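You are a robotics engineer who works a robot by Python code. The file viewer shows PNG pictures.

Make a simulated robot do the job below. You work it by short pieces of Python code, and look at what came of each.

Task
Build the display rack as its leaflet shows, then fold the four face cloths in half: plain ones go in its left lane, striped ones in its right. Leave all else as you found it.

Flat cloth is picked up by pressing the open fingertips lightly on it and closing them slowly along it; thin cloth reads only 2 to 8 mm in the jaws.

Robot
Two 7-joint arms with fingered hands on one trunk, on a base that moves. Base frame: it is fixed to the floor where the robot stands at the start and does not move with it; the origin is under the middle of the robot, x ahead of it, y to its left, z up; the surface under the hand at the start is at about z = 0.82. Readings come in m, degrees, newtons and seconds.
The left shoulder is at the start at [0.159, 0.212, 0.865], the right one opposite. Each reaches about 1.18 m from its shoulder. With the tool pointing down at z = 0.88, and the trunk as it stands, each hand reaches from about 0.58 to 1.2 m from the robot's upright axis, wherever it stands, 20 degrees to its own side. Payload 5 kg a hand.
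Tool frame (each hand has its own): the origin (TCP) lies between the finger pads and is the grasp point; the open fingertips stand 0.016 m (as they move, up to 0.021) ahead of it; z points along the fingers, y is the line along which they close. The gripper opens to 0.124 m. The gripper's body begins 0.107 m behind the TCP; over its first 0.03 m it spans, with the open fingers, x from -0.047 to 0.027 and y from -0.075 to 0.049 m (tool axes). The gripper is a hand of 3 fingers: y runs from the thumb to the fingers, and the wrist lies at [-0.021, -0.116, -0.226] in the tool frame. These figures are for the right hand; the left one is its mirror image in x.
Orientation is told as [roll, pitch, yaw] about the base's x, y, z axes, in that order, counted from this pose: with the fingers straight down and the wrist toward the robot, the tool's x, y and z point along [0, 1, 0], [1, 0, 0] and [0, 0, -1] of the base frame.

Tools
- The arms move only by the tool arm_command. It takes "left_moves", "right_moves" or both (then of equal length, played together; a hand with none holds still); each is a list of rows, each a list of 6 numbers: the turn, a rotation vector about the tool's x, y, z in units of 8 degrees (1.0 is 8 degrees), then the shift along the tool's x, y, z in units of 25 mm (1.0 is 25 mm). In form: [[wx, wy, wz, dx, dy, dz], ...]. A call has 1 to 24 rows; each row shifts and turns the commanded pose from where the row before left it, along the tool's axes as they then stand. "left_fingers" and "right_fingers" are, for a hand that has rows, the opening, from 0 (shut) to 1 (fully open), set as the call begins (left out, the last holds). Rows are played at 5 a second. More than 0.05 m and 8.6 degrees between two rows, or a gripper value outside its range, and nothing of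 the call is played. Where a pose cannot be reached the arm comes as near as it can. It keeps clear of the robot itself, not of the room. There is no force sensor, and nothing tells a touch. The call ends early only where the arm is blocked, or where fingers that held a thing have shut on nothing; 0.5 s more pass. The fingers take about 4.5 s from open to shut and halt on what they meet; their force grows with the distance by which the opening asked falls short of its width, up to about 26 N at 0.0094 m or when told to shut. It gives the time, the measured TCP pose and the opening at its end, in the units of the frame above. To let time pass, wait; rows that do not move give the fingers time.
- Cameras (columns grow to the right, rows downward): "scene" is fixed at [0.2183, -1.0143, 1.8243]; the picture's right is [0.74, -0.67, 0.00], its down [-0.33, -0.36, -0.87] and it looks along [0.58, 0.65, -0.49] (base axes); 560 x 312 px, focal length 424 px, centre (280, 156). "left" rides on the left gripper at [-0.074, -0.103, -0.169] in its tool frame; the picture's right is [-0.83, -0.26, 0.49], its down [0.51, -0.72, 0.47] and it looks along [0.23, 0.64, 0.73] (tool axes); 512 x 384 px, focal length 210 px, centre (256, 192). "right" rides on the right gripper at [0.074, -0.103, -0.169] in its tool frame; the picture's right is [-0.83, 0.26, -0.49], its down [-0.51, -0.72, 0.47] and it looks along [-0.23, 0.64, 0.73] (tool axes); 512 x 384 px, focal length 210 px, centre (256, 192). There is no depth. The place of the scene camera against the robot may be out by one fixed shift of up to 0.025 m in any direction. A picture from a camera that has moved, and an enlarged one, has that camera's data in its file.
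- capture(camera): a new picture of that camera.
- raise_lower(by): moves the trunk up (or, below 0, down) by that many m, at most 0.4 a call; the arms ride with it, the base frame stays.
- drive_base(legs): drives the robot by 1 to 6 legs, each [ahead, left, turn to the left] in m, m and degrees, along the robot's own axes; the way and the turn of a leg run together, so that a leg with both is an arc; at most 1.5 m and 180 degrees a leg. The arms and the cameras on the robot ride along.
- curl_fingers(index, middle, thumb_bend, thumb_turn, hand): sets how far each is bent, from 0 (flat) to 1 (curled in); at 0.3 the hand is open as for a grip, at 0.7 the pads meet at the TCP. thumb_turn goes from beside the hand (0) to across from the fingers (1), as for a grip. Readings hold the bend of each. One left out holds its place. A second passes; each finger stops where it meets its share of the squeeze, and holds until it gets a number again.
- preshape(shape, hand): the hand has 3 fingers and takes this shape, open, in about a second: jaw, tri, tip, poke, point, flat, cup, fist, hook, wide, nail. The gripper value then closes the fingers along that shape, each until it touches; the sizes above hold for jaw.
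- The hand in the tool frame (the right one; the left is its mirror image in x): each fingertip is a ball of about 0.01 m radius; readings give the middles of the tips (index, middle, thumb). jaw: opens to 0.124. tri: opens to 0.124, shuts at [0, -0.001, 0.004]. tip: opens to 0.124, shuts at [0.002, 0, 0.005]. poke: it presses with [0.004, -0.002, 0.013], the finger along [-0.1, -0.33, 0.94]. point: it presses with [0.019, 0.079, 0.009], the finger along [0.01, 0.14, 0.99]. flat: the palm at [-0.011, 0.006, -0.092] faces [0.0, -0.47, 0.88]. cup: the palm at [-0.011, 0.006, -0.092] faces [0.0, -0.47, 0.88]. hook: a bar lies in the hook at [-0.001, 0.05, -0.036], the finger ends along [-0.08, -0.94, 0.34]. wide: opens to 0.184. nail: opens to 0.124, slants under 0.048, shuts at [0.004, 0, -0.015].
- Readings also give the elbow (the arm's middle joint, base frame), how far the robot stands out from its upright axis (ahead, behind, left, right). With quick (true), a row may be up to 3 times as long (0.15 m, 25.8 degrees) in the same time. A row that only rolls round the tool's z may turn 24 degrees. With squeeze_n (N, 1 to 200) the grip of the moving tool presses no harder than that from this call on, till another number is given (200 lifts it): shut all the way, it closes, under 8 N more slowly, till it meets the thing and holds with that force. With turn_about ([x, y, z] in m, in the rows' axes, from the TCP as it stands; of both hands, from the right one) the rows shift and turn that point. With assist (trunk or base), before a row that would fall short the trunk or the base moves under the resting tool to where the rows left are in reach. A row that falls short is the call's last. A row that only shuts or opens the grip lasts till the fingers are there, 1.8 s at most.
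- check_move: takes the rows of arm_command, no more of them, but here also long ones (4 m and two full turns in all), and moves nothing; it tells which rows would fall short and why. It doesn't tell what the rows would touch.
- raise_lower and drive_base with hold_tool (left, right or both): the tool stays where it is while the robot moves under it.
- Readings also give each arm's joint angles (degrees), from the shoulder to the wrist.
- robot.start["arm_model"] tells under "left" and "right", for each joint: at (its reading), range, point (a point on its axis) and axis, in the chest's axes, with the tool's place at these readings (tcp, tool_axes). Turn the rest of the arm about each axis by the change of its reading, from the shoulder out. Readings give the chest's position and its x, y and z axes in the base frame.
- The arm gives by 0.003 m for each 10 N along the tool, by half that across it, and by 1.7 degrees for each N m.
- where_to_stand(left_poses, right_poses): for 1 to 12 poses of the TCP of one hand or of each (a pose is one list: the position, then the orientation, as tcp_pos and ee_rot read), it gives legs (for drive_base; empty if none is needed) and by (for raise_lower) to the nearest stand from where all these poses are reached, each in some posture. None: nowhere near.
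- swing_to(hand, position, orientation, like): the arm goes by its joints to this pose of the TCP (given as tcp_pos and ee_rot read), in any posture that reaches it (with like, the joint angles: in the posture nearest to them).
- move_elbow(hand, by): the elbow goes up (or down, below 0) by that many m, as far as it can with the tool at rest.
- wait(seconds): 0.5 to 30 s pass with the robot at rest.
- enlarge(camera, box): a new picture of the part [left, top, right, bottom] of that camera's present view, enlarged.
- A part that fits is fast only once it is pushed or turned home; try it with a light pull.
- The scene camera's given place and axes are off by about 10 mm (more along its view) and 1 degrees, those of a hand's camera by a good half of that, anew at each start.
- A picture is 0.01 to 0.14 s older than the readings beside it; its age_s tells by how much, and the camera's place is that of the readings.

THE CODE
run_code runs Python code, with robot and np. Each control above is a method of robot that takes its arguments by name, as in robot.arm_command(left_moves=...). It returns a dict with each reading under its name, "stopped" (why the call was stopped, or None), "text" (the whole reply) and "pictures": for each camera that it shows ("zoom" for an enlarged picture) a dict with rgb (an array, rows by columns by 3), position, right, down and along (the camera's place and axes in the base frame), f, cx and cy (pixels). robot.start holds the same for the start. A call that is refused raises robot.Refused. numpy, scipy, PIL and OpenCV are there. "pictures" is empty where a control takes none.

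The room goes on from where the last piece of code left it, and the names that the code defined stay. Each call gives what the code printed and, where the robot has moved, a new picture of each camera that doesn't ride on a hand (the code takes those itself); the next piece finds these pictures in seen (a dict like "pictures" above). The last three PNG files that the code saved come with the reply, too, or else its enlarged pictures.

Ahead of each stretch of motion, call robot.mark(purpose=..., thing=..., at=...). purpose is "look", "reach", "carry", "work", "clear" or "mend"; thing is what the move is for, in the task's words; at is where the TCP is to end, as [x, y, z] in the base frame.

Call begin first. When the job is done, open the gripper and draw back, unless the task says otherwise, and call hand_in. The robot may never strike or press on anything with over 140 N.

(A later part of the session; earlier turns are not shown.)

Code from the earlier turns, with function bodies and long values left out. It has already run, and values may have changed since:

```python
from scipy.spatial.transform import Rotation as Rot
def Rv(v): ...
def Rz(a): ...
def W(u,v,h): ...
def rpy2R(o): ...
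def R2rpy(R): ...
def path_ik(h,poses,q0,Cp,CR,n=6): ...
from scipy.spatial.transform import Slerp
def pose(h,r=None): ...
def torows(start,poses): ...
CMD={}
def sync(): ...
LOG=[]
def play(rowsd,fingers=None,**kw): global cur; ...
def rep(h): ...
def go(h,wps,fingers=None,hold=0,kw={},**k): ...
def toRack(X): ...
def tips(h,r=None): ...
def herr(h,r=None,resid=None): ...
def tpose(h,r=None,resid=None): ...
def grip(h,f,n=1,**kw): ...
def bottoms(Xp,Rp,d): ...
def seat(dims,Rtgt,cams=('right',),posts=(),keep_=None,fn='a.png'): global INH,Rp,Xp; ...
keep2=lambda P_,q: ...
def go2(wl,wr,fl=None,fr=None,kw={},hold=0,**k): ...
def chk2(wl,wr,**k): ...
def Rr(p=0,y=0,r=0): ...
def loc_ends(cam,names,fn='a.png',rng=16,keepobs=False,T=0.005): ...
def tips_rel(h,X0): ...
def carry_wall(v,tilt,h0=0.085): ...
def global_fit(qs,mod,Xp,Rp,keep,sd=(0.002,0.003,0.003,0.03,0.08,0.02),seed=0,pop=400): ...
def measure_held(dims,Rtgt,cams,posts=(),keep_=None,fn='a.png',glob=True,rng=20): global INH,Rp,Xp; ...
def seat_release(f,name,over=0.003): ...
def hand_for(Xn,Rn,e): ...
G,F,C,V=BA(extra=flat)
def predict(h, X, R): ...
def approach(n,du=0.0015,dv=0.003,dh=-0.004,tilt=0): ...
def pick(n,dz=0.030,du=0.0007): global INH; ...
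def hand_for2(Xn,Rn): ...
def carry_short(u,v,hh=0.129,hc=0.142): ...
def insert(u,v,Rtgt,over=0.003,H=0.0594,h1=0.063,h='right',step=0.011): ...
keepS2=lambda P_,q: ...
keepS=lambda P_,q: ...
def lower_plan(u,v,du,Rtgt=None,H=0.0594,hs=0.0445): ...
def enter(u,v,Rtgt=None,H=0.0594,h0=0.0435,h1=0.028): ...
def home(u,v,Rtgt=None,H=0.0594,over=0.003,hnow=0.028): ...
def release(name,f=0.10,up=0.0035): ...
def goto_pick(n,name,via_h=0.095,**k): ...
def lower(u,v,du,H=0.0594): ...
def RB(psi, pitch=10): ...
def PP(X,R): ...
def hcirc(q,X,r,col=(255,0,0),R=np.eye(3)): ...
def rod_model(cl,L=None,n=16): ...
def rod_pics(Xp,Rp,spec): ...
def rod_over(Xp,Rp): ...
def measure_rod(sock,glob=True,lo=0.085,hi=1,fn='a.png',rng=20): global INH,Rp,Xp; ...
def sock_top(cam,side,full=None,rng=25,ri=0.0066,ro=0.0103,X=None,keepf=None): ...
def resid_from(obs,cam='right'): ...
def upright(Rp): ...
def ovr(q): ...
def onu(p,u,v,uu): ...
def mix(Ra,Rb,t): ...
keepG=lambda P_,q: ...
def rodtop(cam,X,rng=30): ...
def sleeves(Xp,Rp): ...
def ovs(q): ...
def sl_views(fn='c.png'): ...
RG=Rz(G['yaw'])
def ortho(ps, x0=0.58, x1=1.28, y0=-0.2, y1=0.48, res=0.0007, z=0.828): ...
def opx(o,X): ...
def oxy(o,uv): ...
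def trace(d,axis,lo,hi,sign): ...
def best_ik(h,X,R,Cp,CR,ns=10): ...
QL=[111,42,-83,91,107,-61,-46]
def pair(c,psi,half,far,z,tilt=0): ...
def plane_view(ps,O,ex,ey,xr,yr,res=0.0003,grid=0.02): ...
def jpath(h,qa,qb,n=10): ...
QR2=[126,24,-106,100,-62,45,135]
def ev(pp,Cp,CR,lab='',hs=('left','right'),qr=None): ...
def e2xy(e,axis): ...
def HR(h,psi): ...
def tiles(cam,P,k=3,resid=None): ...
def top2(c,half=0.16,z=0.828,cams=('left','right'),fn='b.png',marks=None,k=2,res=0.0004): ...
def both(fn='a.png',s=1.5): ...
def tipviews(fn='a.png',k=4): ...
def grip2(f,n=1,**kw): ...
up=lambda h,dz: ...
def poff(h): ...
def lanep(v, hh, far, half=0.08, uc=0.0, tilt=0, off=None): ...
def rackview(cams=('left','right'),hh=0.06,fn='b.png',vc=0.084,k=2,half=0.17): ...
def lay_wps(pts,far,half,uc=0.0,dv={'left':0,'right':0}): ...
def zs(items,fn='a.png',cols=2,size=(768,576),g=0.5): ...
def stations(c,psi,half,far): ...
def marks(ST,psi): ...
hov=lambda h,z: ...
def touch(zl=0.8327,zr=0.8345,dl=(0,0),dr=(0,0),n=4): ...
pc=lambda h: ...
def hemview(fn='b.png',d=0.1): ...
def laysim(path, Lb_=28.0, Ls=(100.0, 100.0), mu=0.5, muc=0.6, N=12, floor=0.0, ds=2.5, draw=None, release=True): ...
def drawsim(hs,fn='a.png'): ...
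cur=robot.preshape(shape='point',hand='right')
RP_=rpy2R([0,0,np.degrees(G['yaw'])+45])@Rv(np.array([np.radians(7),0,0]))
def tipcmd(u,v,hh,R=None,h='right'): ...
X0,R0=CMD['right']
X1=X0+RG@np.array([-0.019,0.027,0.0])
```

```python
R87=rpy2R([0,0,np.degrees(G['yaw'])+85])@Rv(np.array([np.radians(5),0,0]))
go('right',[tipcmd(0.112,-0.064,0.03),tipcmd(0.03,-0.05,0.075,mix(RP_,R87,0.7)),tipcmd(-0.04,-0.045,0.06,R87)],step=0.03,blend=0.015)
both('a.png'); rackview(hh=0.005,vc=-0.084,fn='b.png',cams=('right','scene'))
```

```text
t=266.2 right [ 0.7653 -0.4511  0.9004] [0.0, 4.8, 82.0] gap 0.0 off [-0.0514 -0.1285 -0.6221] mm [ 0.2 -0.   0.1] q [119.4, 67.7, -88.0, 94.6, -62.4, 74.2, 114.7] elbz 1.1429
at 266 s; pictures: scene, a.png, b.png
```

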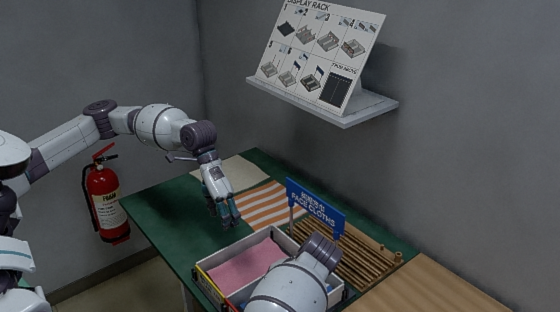

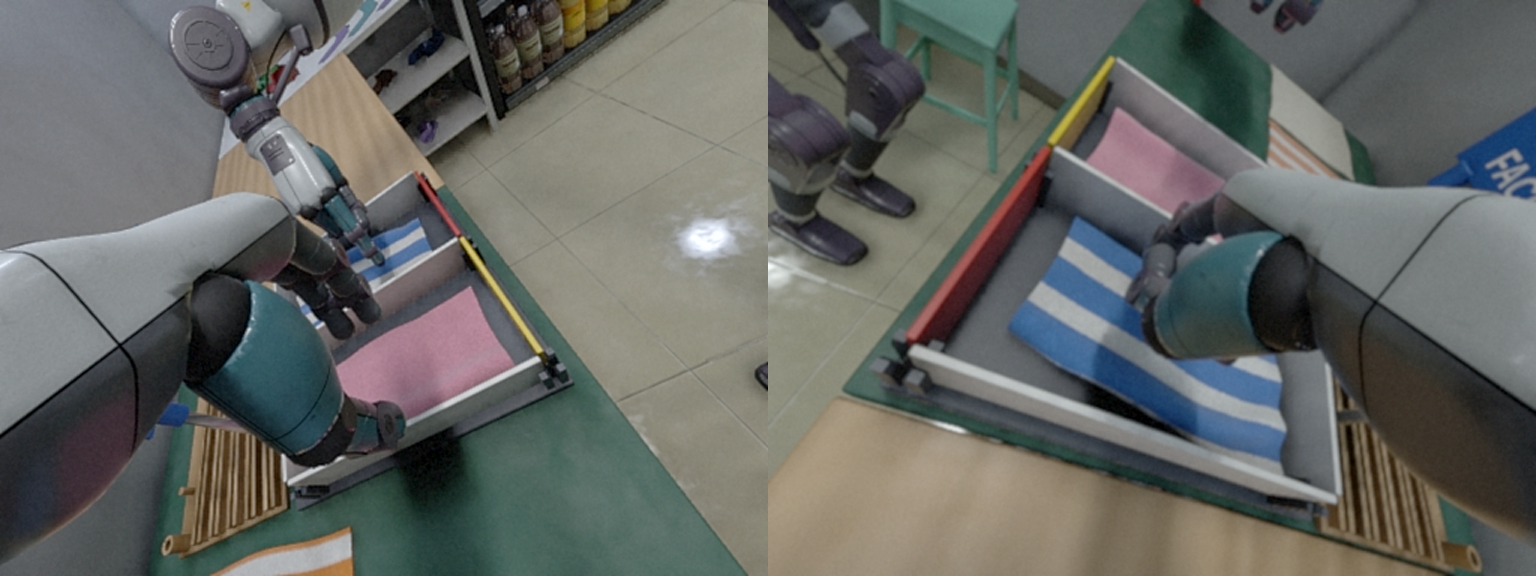

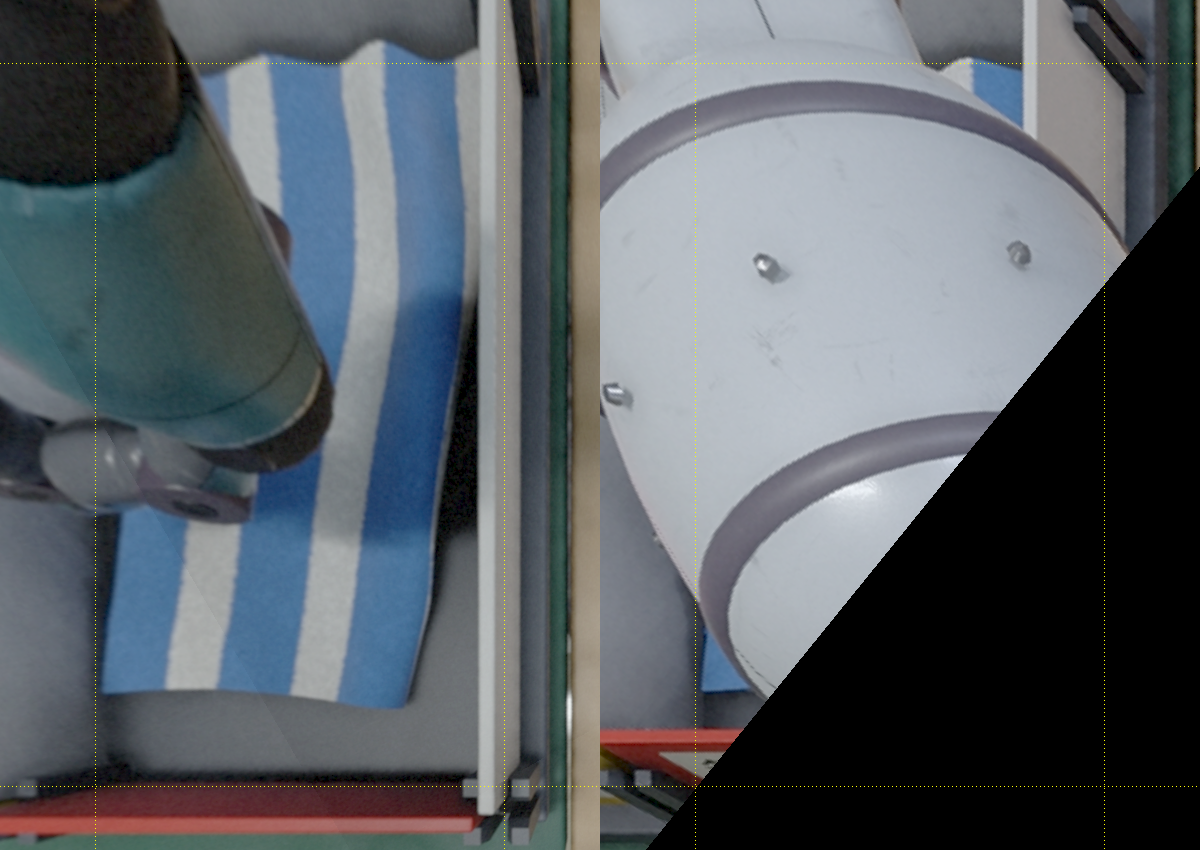

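```python
go('right',[tipcmd(-0.062,-0.047,0.03,R87),tipcmd(-0.062,-0.047,0.0095,R87)],step=0.022,blend=0.008)
print(cur['right_fingertips'],toRack(tips('right')[0]+herr('right')[1][:3]))
```

```text
t=267.5 right [ 0.7433 -0.4524  0.8521] [0.1, 4.4, 81.8] gap 0.119 off [-0.2014 -0.8429  1.111 ] mm [ 0.6  0.  -0.1] q [116.3, 69.8, -90.3, 97.0, -62.9, 69.5, 112.6] elbz 1.1329
[[0.0174, 0.078, 0.0002], [-0.0142, -0.008, -0.0686], [0.0226, 0.0369, -0.0333]] [-0.0607 -0.0474  0.0111]
at 267 s; pictures: scene
```

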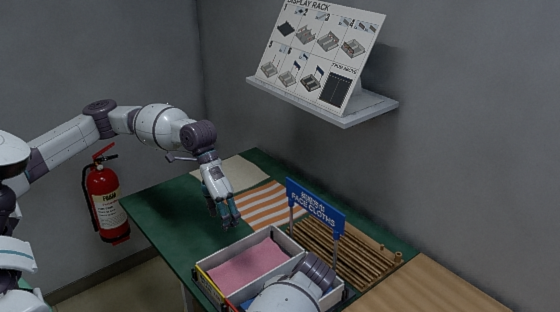

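```python
X0,R0=CMD['right']; X1=X0+RG@np.array([-0.026,-0.014,0.0])
go('right',[(X1,R0)],n=6)
robot.mark(purpose='clear',thing='blue-striped face cloth',at=W(0.08,-0.06,0.17).tolist())
go('right',[(X1+[0,0,0.06],R0),(W(0.085,-0.06,0.17),HR('right',-3))],step=0.035,blend=0.02)
both('a.png'); rackview(hh=0.005,vc=-0.084,fn='b.png',cams=('right','left'),k=3)
```

```text
t=268.9 right [ 0.7167 -0.4634  0.8522] [0.1, 4.2, 81.7] gap 0.0 off [-0.0863  0.7391  1.211 ] mm [ 0.8 -0.  -0.2] q [115.6, 73.3, -89.9, 100.0, -62.7, 69.4, 112.1] elbz 1.134
t=271.4 right [ 0.8829 -0.3938  1.0062] [0.2, -0.9, 86.9] gap 0.119 off [ 0.0436 -0.6405 -0.437 ] mm [ 0.1  0.2 -0.1] q [124.8, 51.0, -84.3, 73.7, -55.2, 84.1, 110.6] elbz 1.1732
at 271 s; pictures: scene, a.png, b.png
```

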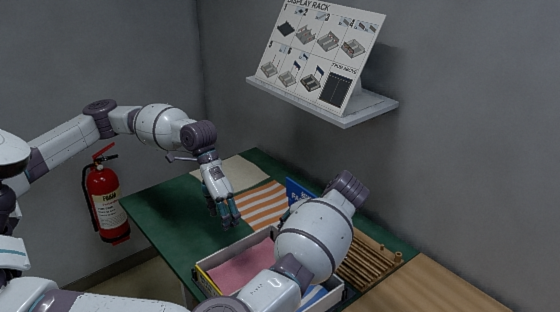

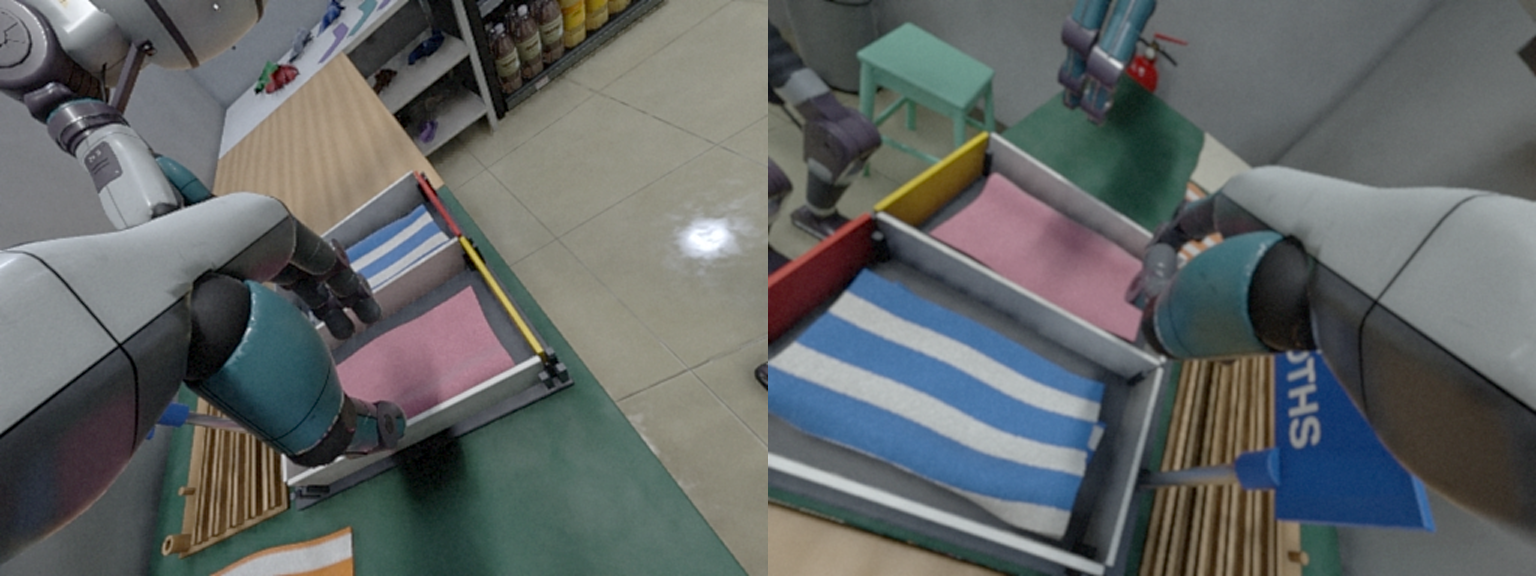

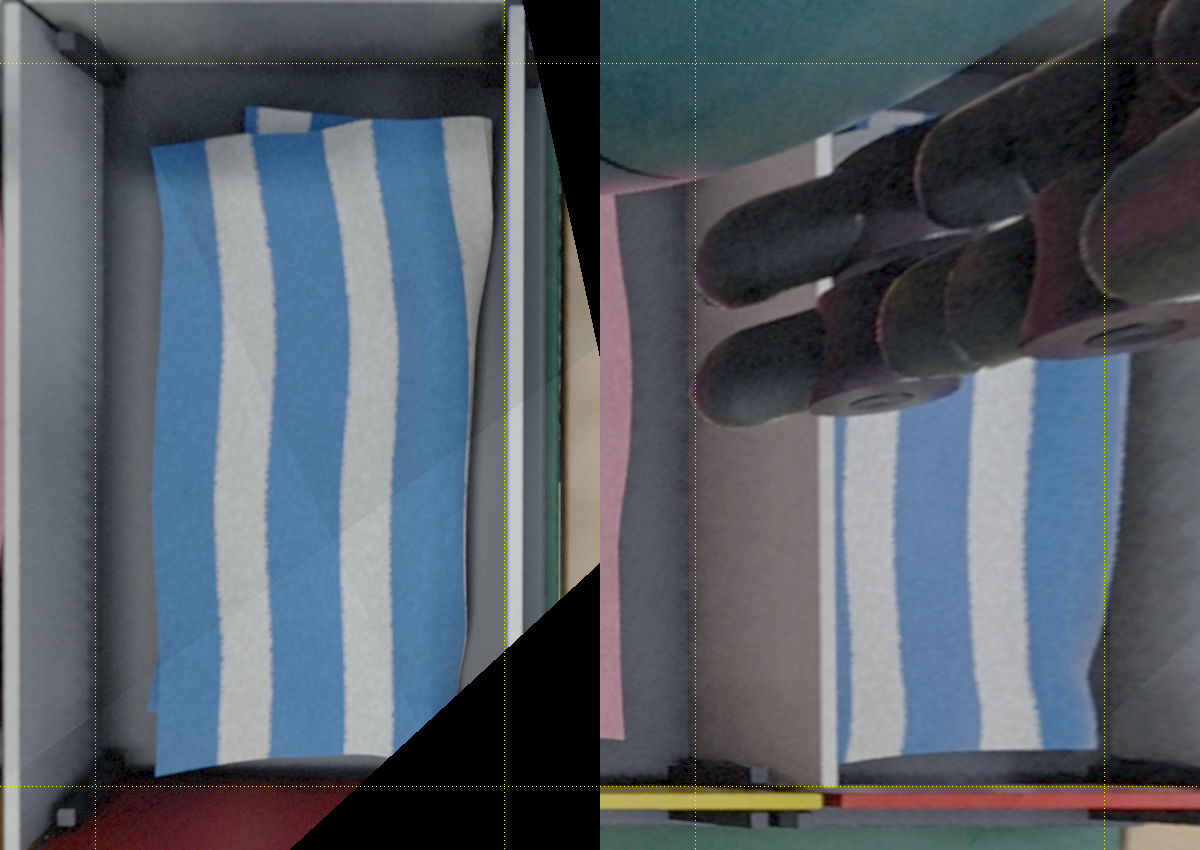

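```python
RC=Rv(RG[:,1]*np.radians(8))@rpy2R([0,0,np.degrees(G['yaw'])-90])@Rv(np.array([np.radians(-4.6),0,0])); print(RC[:,2]@RG, RC[:,1]@RG)
RC=Rv(RG[:,1]*np.radians(-8))@rpy2R([0,0,np.degrees(G['yaw'])-90])@Rv(np.array([np.radians(-4.6),0,0])); print(RC[:,2]@RG, RC[:,1]@RG)
TH=np.array(cur['left_fingertips'][2]); print(TH,cur['left_finger_gap'])
def thumbcmd(u,x,hh): return (W(u,-0.0025-x,hh)-RC@TH-herr('left')[1][:3],RC)
X_,R_=thumbcmd(0.102,0.034,0.009)
print('tips',[toRack(X_+R_@np.array(t)).round(4) for t in cur['left_fingertips']],'wrist',toRack(X_+R_@np.array([0.021,-0.116,-0.226])).round(3))
wl=[(thumbcmd(0.07,-0.02,0.13)[0],RC),thumbcmd(0.098,0.036,0.085),thumbcmd(0.101,0.037,0.04)]
wr=[(W(0.02,-0.22,0.18),HR('right',-3)),(W(-0.09,-0.27,0.17),HR('right',-3))]
chk2(wl,wr,step=0.03,blend=0.02)
```

```text
[-0.1387 -0.0802 -0.9871] [ 0.0112 -0.9968  0.0794]
[ 0.1387 -0.0802 -0.9871] [-0.0112 -0.9968  0.0794]
[-0.0002 -0.0397  0.0044] 0.0532
tips [array([ 0.0936, -0.1124,  0.0136]), array([ 0.1175, -0.1126,  0.0166]), array([ 0.1022, -0.0357,  0.0085])] wrist [0.092 0.059 0.233]
14 every row is in reach
left fingertips at the last pose, as now bent (base frame): [[0.886, -0.449, 0.881], [0.91, -0.45, 0.885], [0.899, -0.373, 0.877]]
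right fingertips at the last pose, as now bent (base frame): [[0.682, -0.516, 1.007], [0.71, -0.604, 1.074], [0.675, -0.556, 1.039]]
at 271 s; pictures: scene
```

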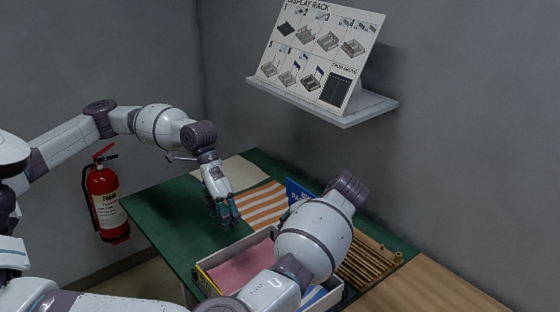

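```python
robot.mark(purpose='mend',thing='blue-striped face cloth',at=X_.tolist())
go2(wl,wr,step=0.03,blend=0.02)
cur=robot.preshape(shape='jaw',hand='right'); LOG.append({k:v for k,v in cur.items() if k!='pictures'})
print([toRack(t+herr('left')[1][:3]).round(4) for t in tips('left')])
both('a.png'); rackview(hh=0.004,vc=-0.084,fn='b.png',k=3)
```

```text
t=274.7 left [ 0.8959 -0.412   0.8845] [8.0, -4.4, -93.7] gap 0.0532 off [-1.3169 -0.085   0.8341] mm [0.2 0.  0. ] q [116.5, 0.5, -86.6, 62.3, 97.4, -50.1, -33.9] elbz 1.1049
t=274.7 right [ 0.696  -0.5944  1.0056] [0.0, -0.8, 86.8] gap 0.119 off [-0.8195 -0.9525 -1.037 ] mm [ 0.  -0.  -0.2] q [124.1, 76.9, -82.7, 85.1, -52.7, 93.6, 99.6] elbz 1.1629
[array([ 0.0914, -0.1165,  0.0459]), array([ 0.1156, -0.1172,  0.0491]), array([ 0.0999, -0.0398,  0.041 ])]
at 276 s; pictures: scene, a.png, b.png
```

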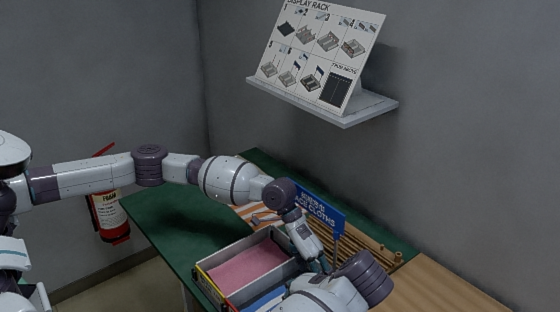

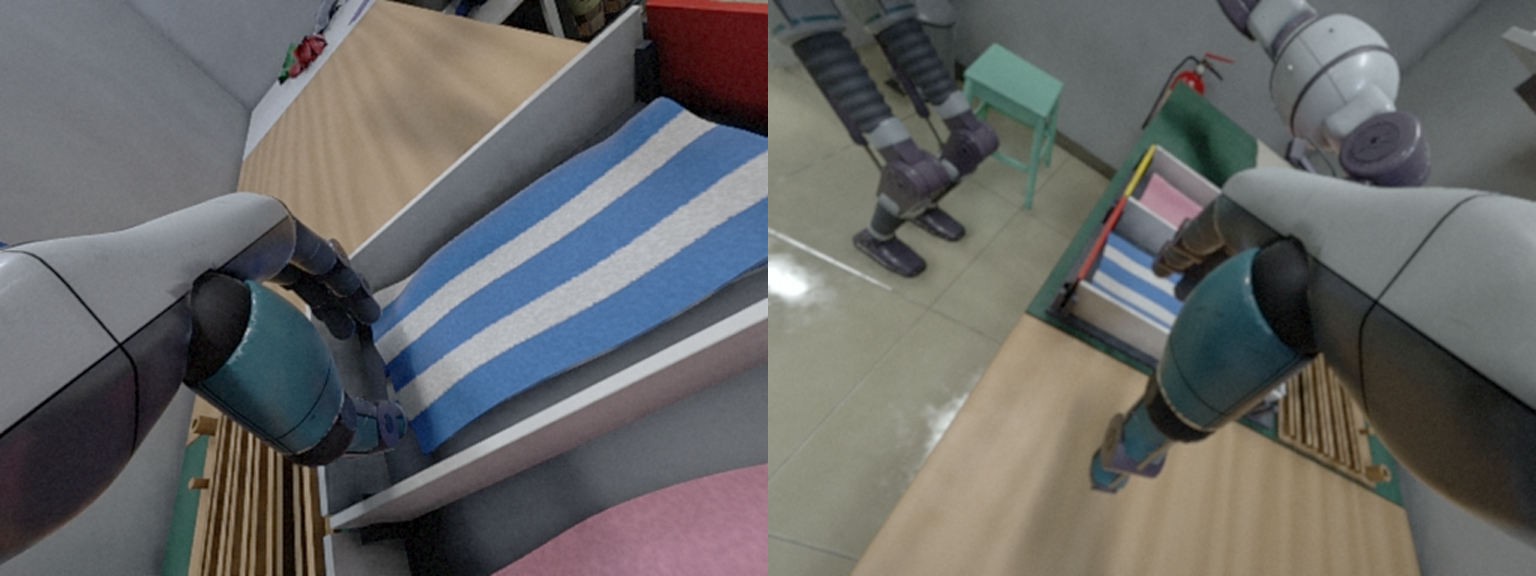

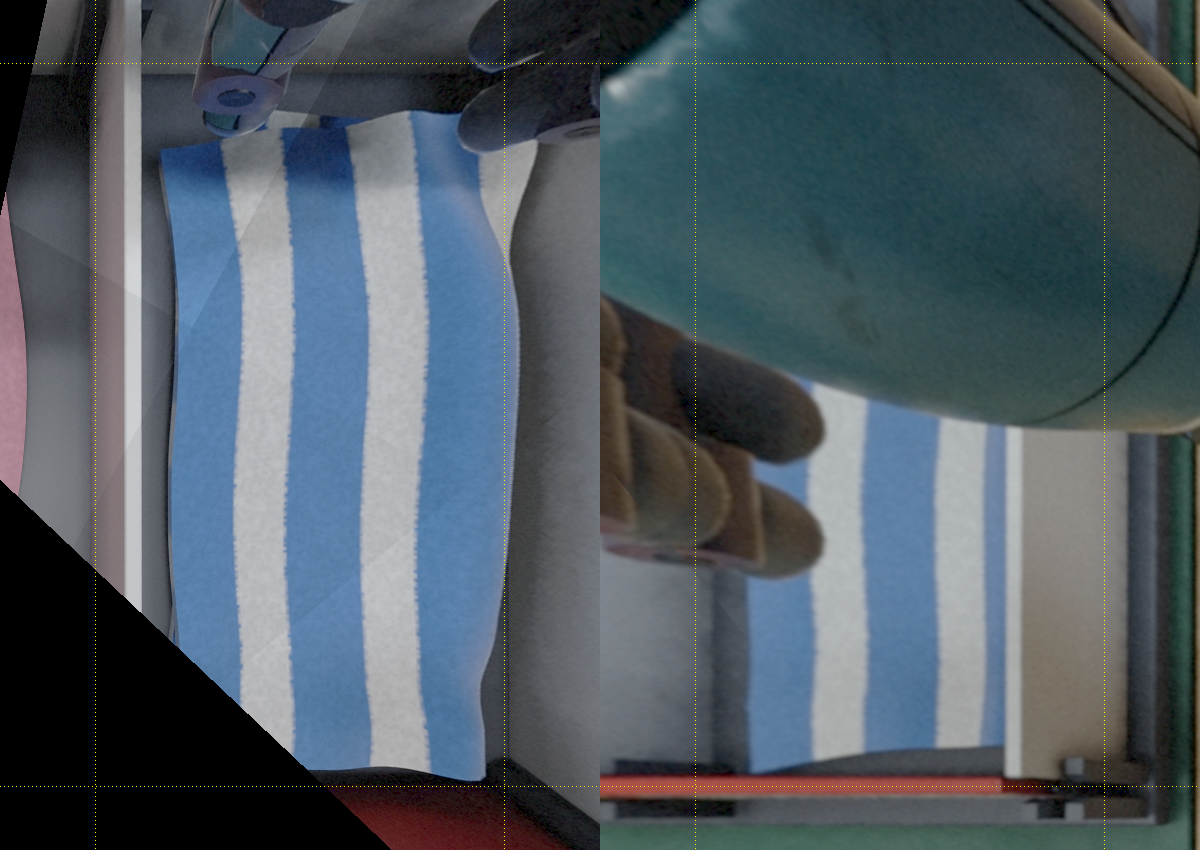

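```python
go('left',[thumbcmd(0.102,0.035,0.006)],n=4)
print([toRack(t+herr('left')[1][:3]).round(4) for t in tips('left')],cur['left_fingertips'])
zs([('left',tpose('left')[0],2.5),('scene',tpose('left')[0]+[0,0,0.03],6)])
```

```text
t=277.4 left [ 0.8973 -0.4094  0.8509] [8.0, -4.4, -93.7] gap 0.0535 off [-1.2886  0.2575  1.5208] mm [0.2 0.  0. ] q [114.6, 0.5, -87.9, 61.6, 97.2, -48.2, -35.2] elbz 1.0879
[array([ 0.0921, -0.114 ,  0.0126]), array([ 0.1164, -0.1147,  0.0157]), array([ 0.1023, -0.0385,  0.0075])] [[-0.008, 0.0372, 0.0043], [0.0165, 0.0379, 0.0046], [0.0013, -0.0386, 0.0049]]
at 277 s; pictures: scene, a.png
```

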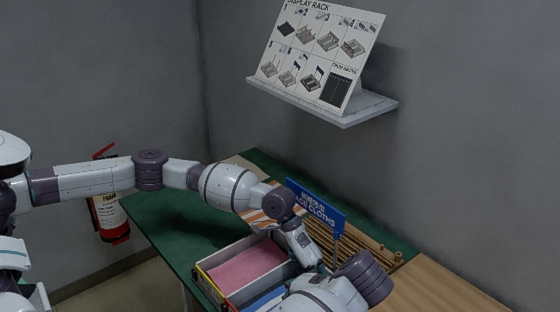

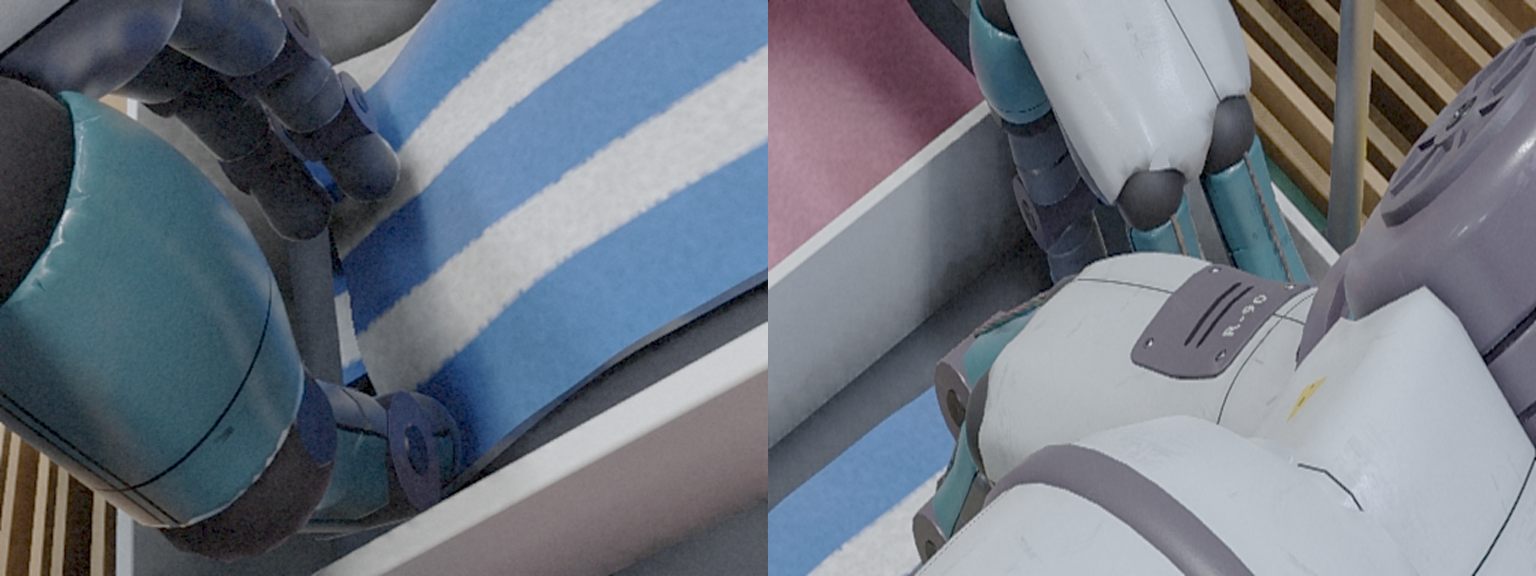

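```python
go('left',[thumbcmd(0.102,0.035,0.0054)],n=1)
grip('left',0.0,n=2)
zs([('left',tpose('left')[0],2.5),('left',tpose('left')[0],5)])
```

```text
t=278.1 left [ 0.8973 -0.4093  0.8508] [8.0, -4.4, -93.7] gap 0.0555 off [-1.2625  0.3277  2.0494] mm [0.2 0.  0. ] q [114.6, 0.5, -87.9, 61.6, 97.2, -48.2, -35.3] elbz 1.0879
t=281.1 left [ 0.8969 -0.4092  0.8509] [8.0, -4.5, -93.7] gap 0.0 off [-1.6625  0.4277  2.1494] mm [0.1 0.  0. ] q [114.5, 0.6, -87.9, 61.7, 97.3, -48.1, -35.3] elbz 1.0879
[[-0.0033, 0.008, 0.0052], [0.0162, 0.0058, 0.0052], [0.0025, -0.0156, 0.004]]
at 281 s; pictures: scene, a.png
```

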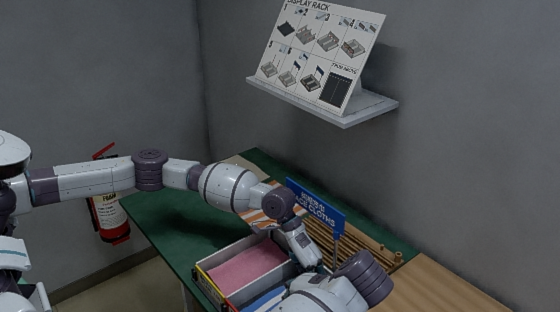

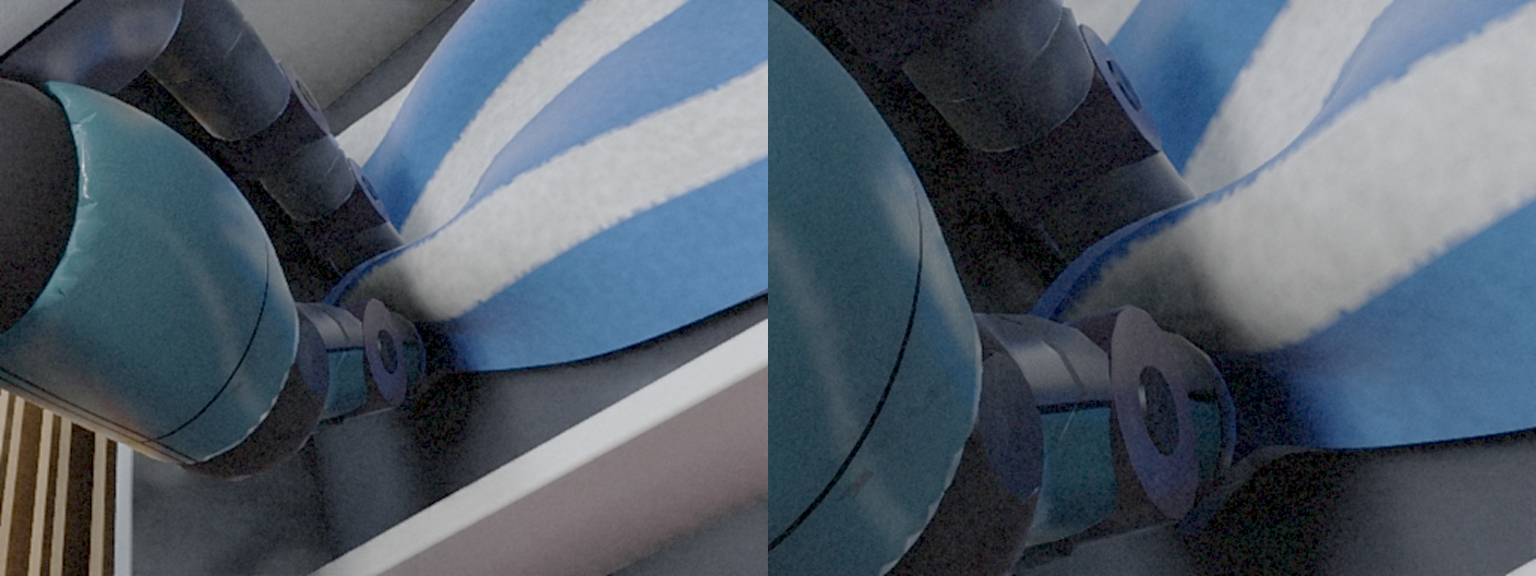

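```python
X0,R0=CMD['left']
go('left',[(X0+RG@np.array([0.003,-0.012,0.05]),R0)],n=5)
both('a.png'); rackview(hh=0.003,vc=-0.084,fn='b.png',k=3)
```

```text
t=282.6 left [ 0.9    -0.4215  0.9   ] [8.0, -4.4, -93.7] gap 0.0 off [-0.913   0.2717  1.2494] mm [0.2 0.  0. ] q [117.7, -1.0, -86.5, 60.0, 98.9, -50.9, -34.7] elbz 1.115
at 283 s; pictures: scene, a.png, b.png
```

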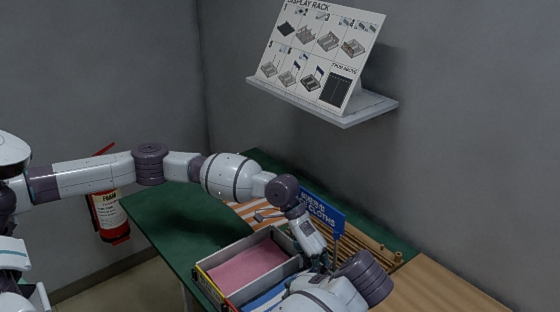

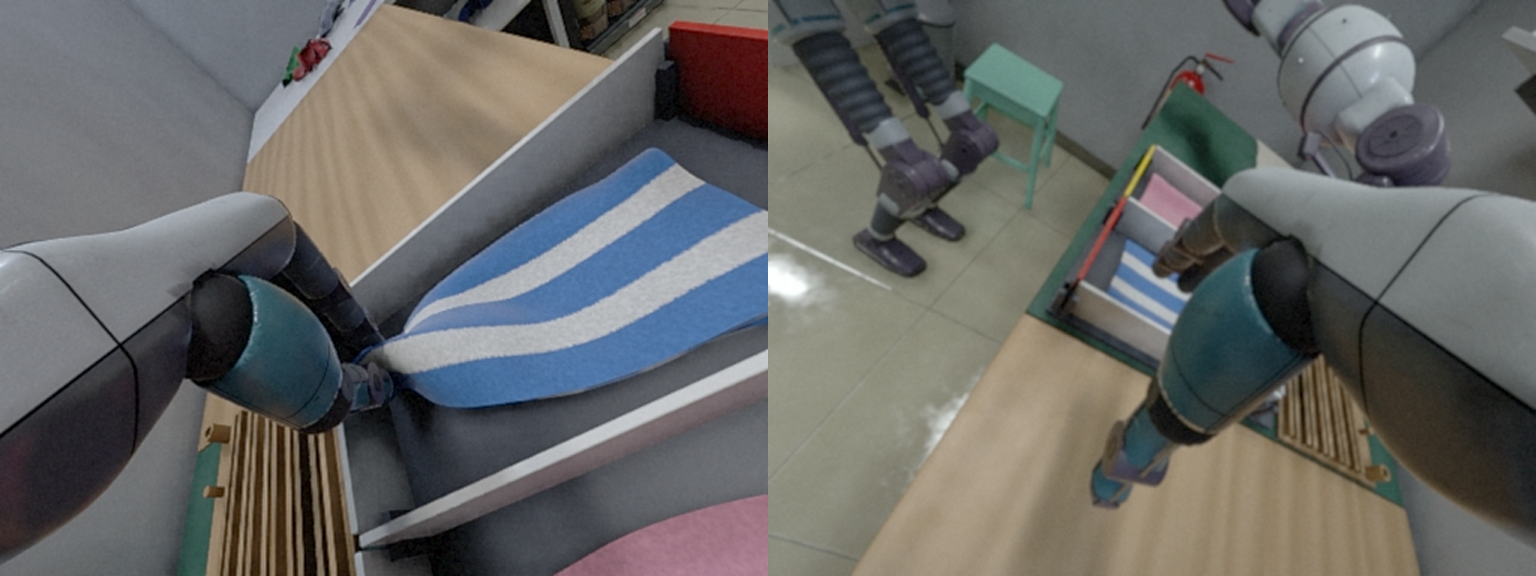

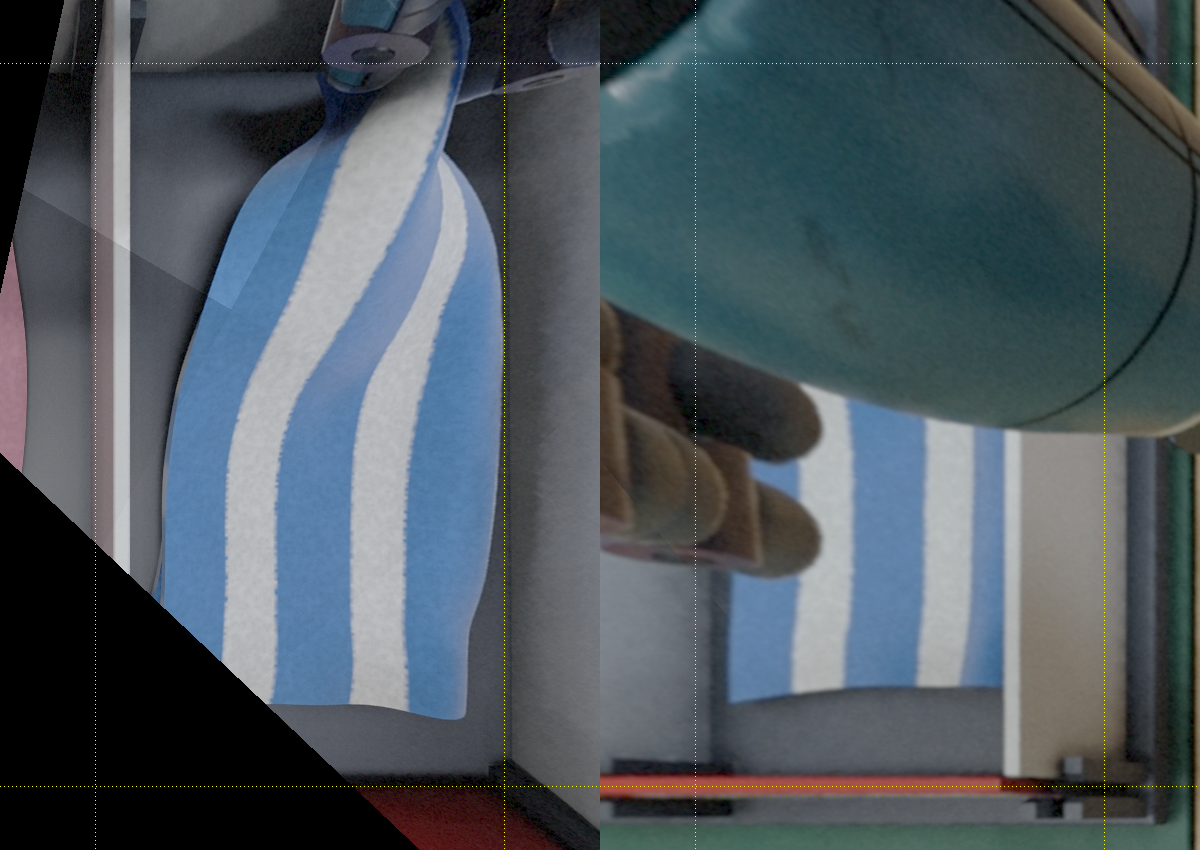

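```python
zs([('left',(262,250),5),('left',(290,235),3),('scene',tpose('left')[0],6),('left',(420,250),3)],g=0.42)
```

```text
at 283 s; pictures: a.png
```

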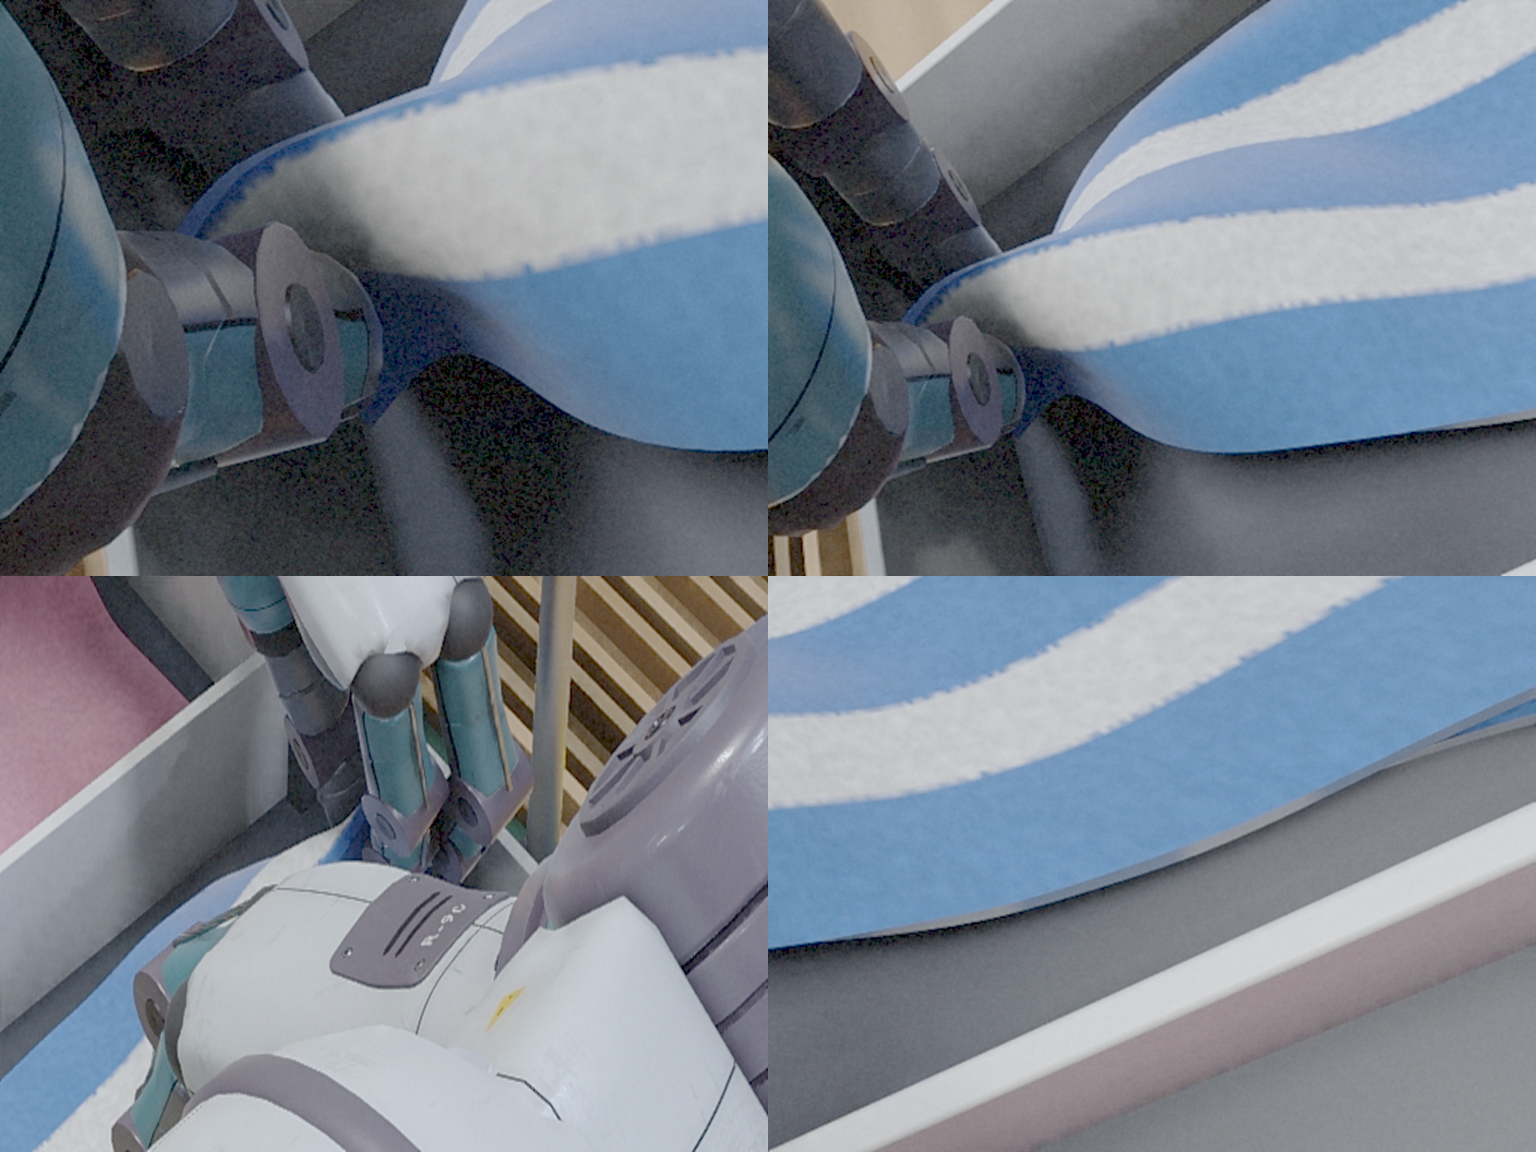

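```python
Cp=np.array(cur['chest position']); CR=np.array(cur['chest axes']).T
def RF(h,pitch,psi=0): return Rz(np.radians(psi))@Rot.from_euler('y',-pitch,degrees=True).as_matrix()@rpy2R([0,0,90 if h=='right' else -90])
print(RF('right',60).round(2))
def pik(h,poses,q0=None,n=5):
    out=path_ik(h,[list(X)+list(R2rpy(R)) for X,R in poses],q0 if q0 is not None else cur[h+'_joint angles'],Cp,CR,n=n)
    for (q,err,mg,el),(X,R) in zip(out,poses): print(h,np.round(X,3),f'e{err*1000:.0f} m{mg.min():.0f}@{mg.argmin()+1}',q.round().astype(int).tolist(),el.round(2))
    return out[-1][0]
for psi_ in(0,25):
  for pt in(45,60,80):
    print(psi_,pt); pik('right',[([0.70,-0.3,1.05],RF('right',pt/2,psi_/2)),([0.87,0.05,0.97],RF('right',pt,psi_))])
pik('left',[([0.83,-0.42,1.10],RC),([0.82,-0.35,1.19],RC),([0.92,0.05,1.18],HR('left',0))])
for pt in(45,60,80): pik('left',[([0.80,0.2,1.1],RF('left',pt/2)),([0.85,0.05,0.98],RF('left',pt))],q0=QL)
pik('right',[([0.92,0.05,1.21],RF('right',0))],q0=QR2)
```

```text
[[-0.5   0.    0.87]
 [ 0.    1.    0.  ]
 [-0.87  0.   -0.5 ]]
0 45
right [ 0.7  -0.3   1.05] e0 m21@4 [121, 73, -73, 123, -68, 63, 125] [ 0.3  -0.69  1.16]
right [0.87 0.05 0.97] e0 m30@7 [91, 22, -54, 113, -132, 68, 142] [ 0.56 -0.42  0.93]
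0 60
right [ 0.7  -0.3   1.05] e0 m17@4 [119, 76, -72, 127, -72, 57, 123] [ 0.28 -0.69  1.16]
right [0.87 0.05 0.97] e0 m16@5 [79, 18, -47, 118, -148, 65, 131] [ 0.51 -0.39  0.85]
0 80
right [ 0.7  -0.3   1.05] e0 m12@4 [117, 81, -72, 132, -78, 48, 120] [ 0.24 -0.7   1.15]
right [0.87 0.05 0.97] e0 m5@5 [55, 1, -30, 121, -159, 57, 94] [ 0.38 -0.24  0.72]
25 45
right [ 0.7  -0.3   1.05] e0 m26@4 [120, 72, -73, 118, -59, 68, 110] [ 0.32 -0.68  1.16]
right [0.87 0.05 0.97] e0 m39@4 [112, 33, -78, 105, -88, 43, 111] [ 0.57 -0.5   1.08]
25 60
right [ 0.7  -0.3   1.05] e0 m22@4 [118, 75, -72, 122, -61, 62, 106] [ 0.29 -0.69  1.15]
right [0.87 0.05 0.97] e0 m33@4 [106, 36, -76, 111, -101, 31, 109] [ 0.54 -0.52  1.05]
25 80
right [ 0.7  -0.3   1.05] e0 m18@4 [116, 80, -71, 126, -63, 52, 99] [ 0.25 -0.7   1.15]
right [0.87 0.05 0.97] e0 m30@4 [91, 37, -67, 114, -115, 20, 99] [ 0.5  -0.52  0.95]
left [ 0.83 -0.42  1.1 ] e0 m24@2 [126, 1, -73, 71, 93, -65, -20] [0.69 0.12 1.19]
left [ 0.82 -0.35  1.19] e0 m29@2 [128, 6, -66, 76, 95, -73, -18] [0.7  0.17 1.22]
left [0.92 0.05 1.18] e0 m26@6 [127, 38, -64, 78, 112, -89, -38] [0.64 0.42 1.2 ]
left [0.8 0.2 1.1] e0 m28@4 [118, 71, -63, 116, 107, -69, -46] [0.45 0.62 1.15]
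left [0.85 0.05 0.98] e0 m18@4 [105, 60, -69, 126, 60, -49, -28] [0.52 0.56 1.08]
left [0.8 0.2 1.1] e0 m24@4 [117, 74, -63, 120, 102, -63, -47] [0.43 0.63 1.15]
left [0.85 0.05 0.98] e0 m13@4 [98, 62, -69, 131, 37, -44, -22] [0.5  0.57 1.06]
left [0.8 0.2 1.1] e0 m18@4 [116, 78, -64, 126, 95, -54, -48] [0.4  0.64 1.15]
left [0.85 0.05 0.98] e0 m10@4 [86, 62, -66, 134, 1, -38, -13] [0.47 0.58 1.01]
right [0.92 0.05 1.21] e0 m28@1 [142, 13, -88, 61, -50, 78, 135] [ 0.62 -0.34  1.32]
at 283 s; pictures: none, as the robot has not moved
```

```python
wl=[(np.array([0.88,-0.42,1.02]),RC),(np.array([0.835,-0.41,1.14]),RC),(np.array([0.835,-0.28,1.205]),HR('left',3)),(np.array([0.92,0.07,1.19]),HR('left',25))]
wr=[(np.array([0.68,-0.58,1.02]),CMD['right'][1]),(np.array([0.66,-0.52,1.04]),RF('right',12,5)),(np.array([0.66,-0.33,1.05]),RF('right',35,15)),(np.array([0.71,-0.06,1.02]),RF('right',55,25))]
def sample2(wl,wr,**k):
    # both hands pass their waypoints together
    k=dict(dict(step=0.035,ang=7.0,blend=0.04),**k); Ps={'left':[CMD['left']]+wl,'right':[CMD['right']]+wr}; L=[0]
    for i in range(len(wl)):
        L.append(L[-1]+max(max(np.linalg.norm(P[i+1][0]-P[i][0]),np.degrees(Rot.from_matrix(P[i][1].T@P[i+1][1]).magnitude())*k['step']/k['ang'],1e-6) for P in Ps.values()))
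    L=np.array(L); n=max(1,int(np.ceil(L[-1]/k['step']))); n+=(n>=2)+(n>=6); w=np.ones(n)
    if n>=8: w[[0,-1]]=0.3; w[[1,-2]]=0.7
    elif n>=3: w[[0,-1]]=0.5
    S=np.minimum(np.cumsum(w)/w.sum()*L[-1],L[-1]); out={}
    for h,P in Ps.items():
        Xs=np.array([p[0] for p in P]); sl=Slerp(L,Rot.from_matrix([p[1] for p in P])); o_=[]
        for s in S:
            ww=min(k['blend'],s,L[-1]-s); ss=np.clip(s+np.linspace(-ww,ww,9),0,L[-1]); o_.append((np.array([np.interp(ss,L,Xs[:,i]).mean() for i in range(3)]),sl(ss).mean().as_matrix()))
        out[h]=o_
    return out
def go3(wl,wr,fl=None,fr=None,kw={},check=False,**k):
    ps=sample2(wl,wr,**k)
    if check:
        idx=np.unique(np.linspace(0,len(ps['left'])-1,min(24,len(ps['left']))).round().astype(int))
        print(len(ps['left']),robot.check_move(**{h+'_moves':torows(CMD[h],[ps[h][i] for i in idx]) for h in ps})['text']); return
    ok=play({h:torows(CMD[h],ps[h]) for h in ps},{'left':fl,'right':fr},**kw)
    for h in ps: CMD[h]=ps[h][-1]; rep(h)
    if not ok: sync()
    return ok
go3(wl,wr,check=True,step=0.04)
```

```text
23 every row is in reach
left fingertips at the last pose, as now bent (base frame): [[0.918, 0.061, 1.186], [0.936, 0.07, 1.186], [0.914, 0.084, 1.187]]
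right fingertips at the last pose, as now bent (base frame): [[0.678, 0.003, 1.01], [0.691, 0.009, 1.029], [0.742, -0.126, 1.018]]
at 283 s; pictures: scene
```

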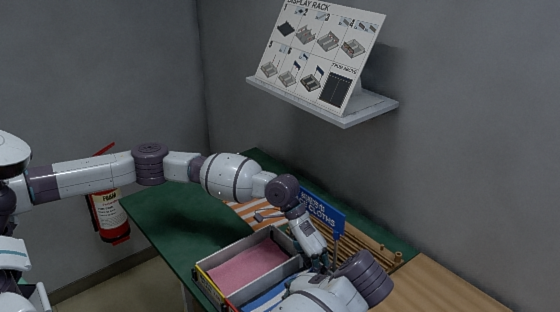

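```python
import inspect
print(wl); print(wr)
for h in ('left','right'): print(h, pose(h))
```

```text
[(array([ 0.88, -0.42,  1.02]), array([[ 0.9888, -0.0647,  0.1342],
       [-0.0532, -0.9947, -0.0875],
       [ 0.1392,  0.0794, -0.9871]])), (array([ 0.835, -0.41 ,  1.14 ]), array([[ 0.9888, -0.0647,  0.1342],
       [-0.0532, -0.9947, -0.0875],
       [ 0.1392,  0.0794, -0.9871]])), (array([ 0.835, -0.28 ,  1.205]), array([[ 0.9986,  0.0523,  0.0007],
       [ 0.0523, -0.9985, -0.0139],
       [ 0.    ,  0.014 , -0.9999]])), (array([0.92, 0.07, 1.19]), array([[ 0.9063,  0.4226,  0.0059],
       [ 0.4226, -0.9062, -0.0127],
       [ 0.    ,  0.014 , -0.9999]]))]
[(array([ 0.68, -0.58,  1.02]), array([[-0.9986,  0.0523,  0.0007],
       [ 0.0523,  0.9985,  0.0139],
       [-0.    ,  0.014 , -0.9999]])), (array([ 0.66, -0.52,  1.04]), array([[-0.9744, -0.0872,  0.2071],
       [-0.0853,  0.9962,  0.0181],
       [-0.2079,  0.    , -0.9781]])), (array([ 0.66, -0.33,  1.05]), array([[-0.7912, -0.2588,  0.554 ],
       [-0.212 ,  0.9659,  0.1485],
       [-0.5736,  0.    , -0.8192]])), (array([ 0.71, -0.06,  1.02]), array([[-0.5198, -0.4226,  0.7424],
       [-0.2424,  0.9063,  0.3462],
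       [-0.8192,  0.    , -0.5736]]))]
left (array([ 0.9   , -0.4215,  0.9   ]), array([[ 0.9889, -0.0643,  0.134 ],
       [-0.0532, -0.995 , -0.0848],
       [ 0.1388,  0.0767, -0.9873]]))
right (array([ 0.6964, -0.5941,  1.0056]), array([[-0.9984,  0.0558,  0.0008],
       [ 0.0558,  0.9983,  0.0139],
       [ 0.    ,  0.014 , -0.9999]]))
<lambda> (h, z)
at 283 s; pictures: none, as the robot has not moved
```

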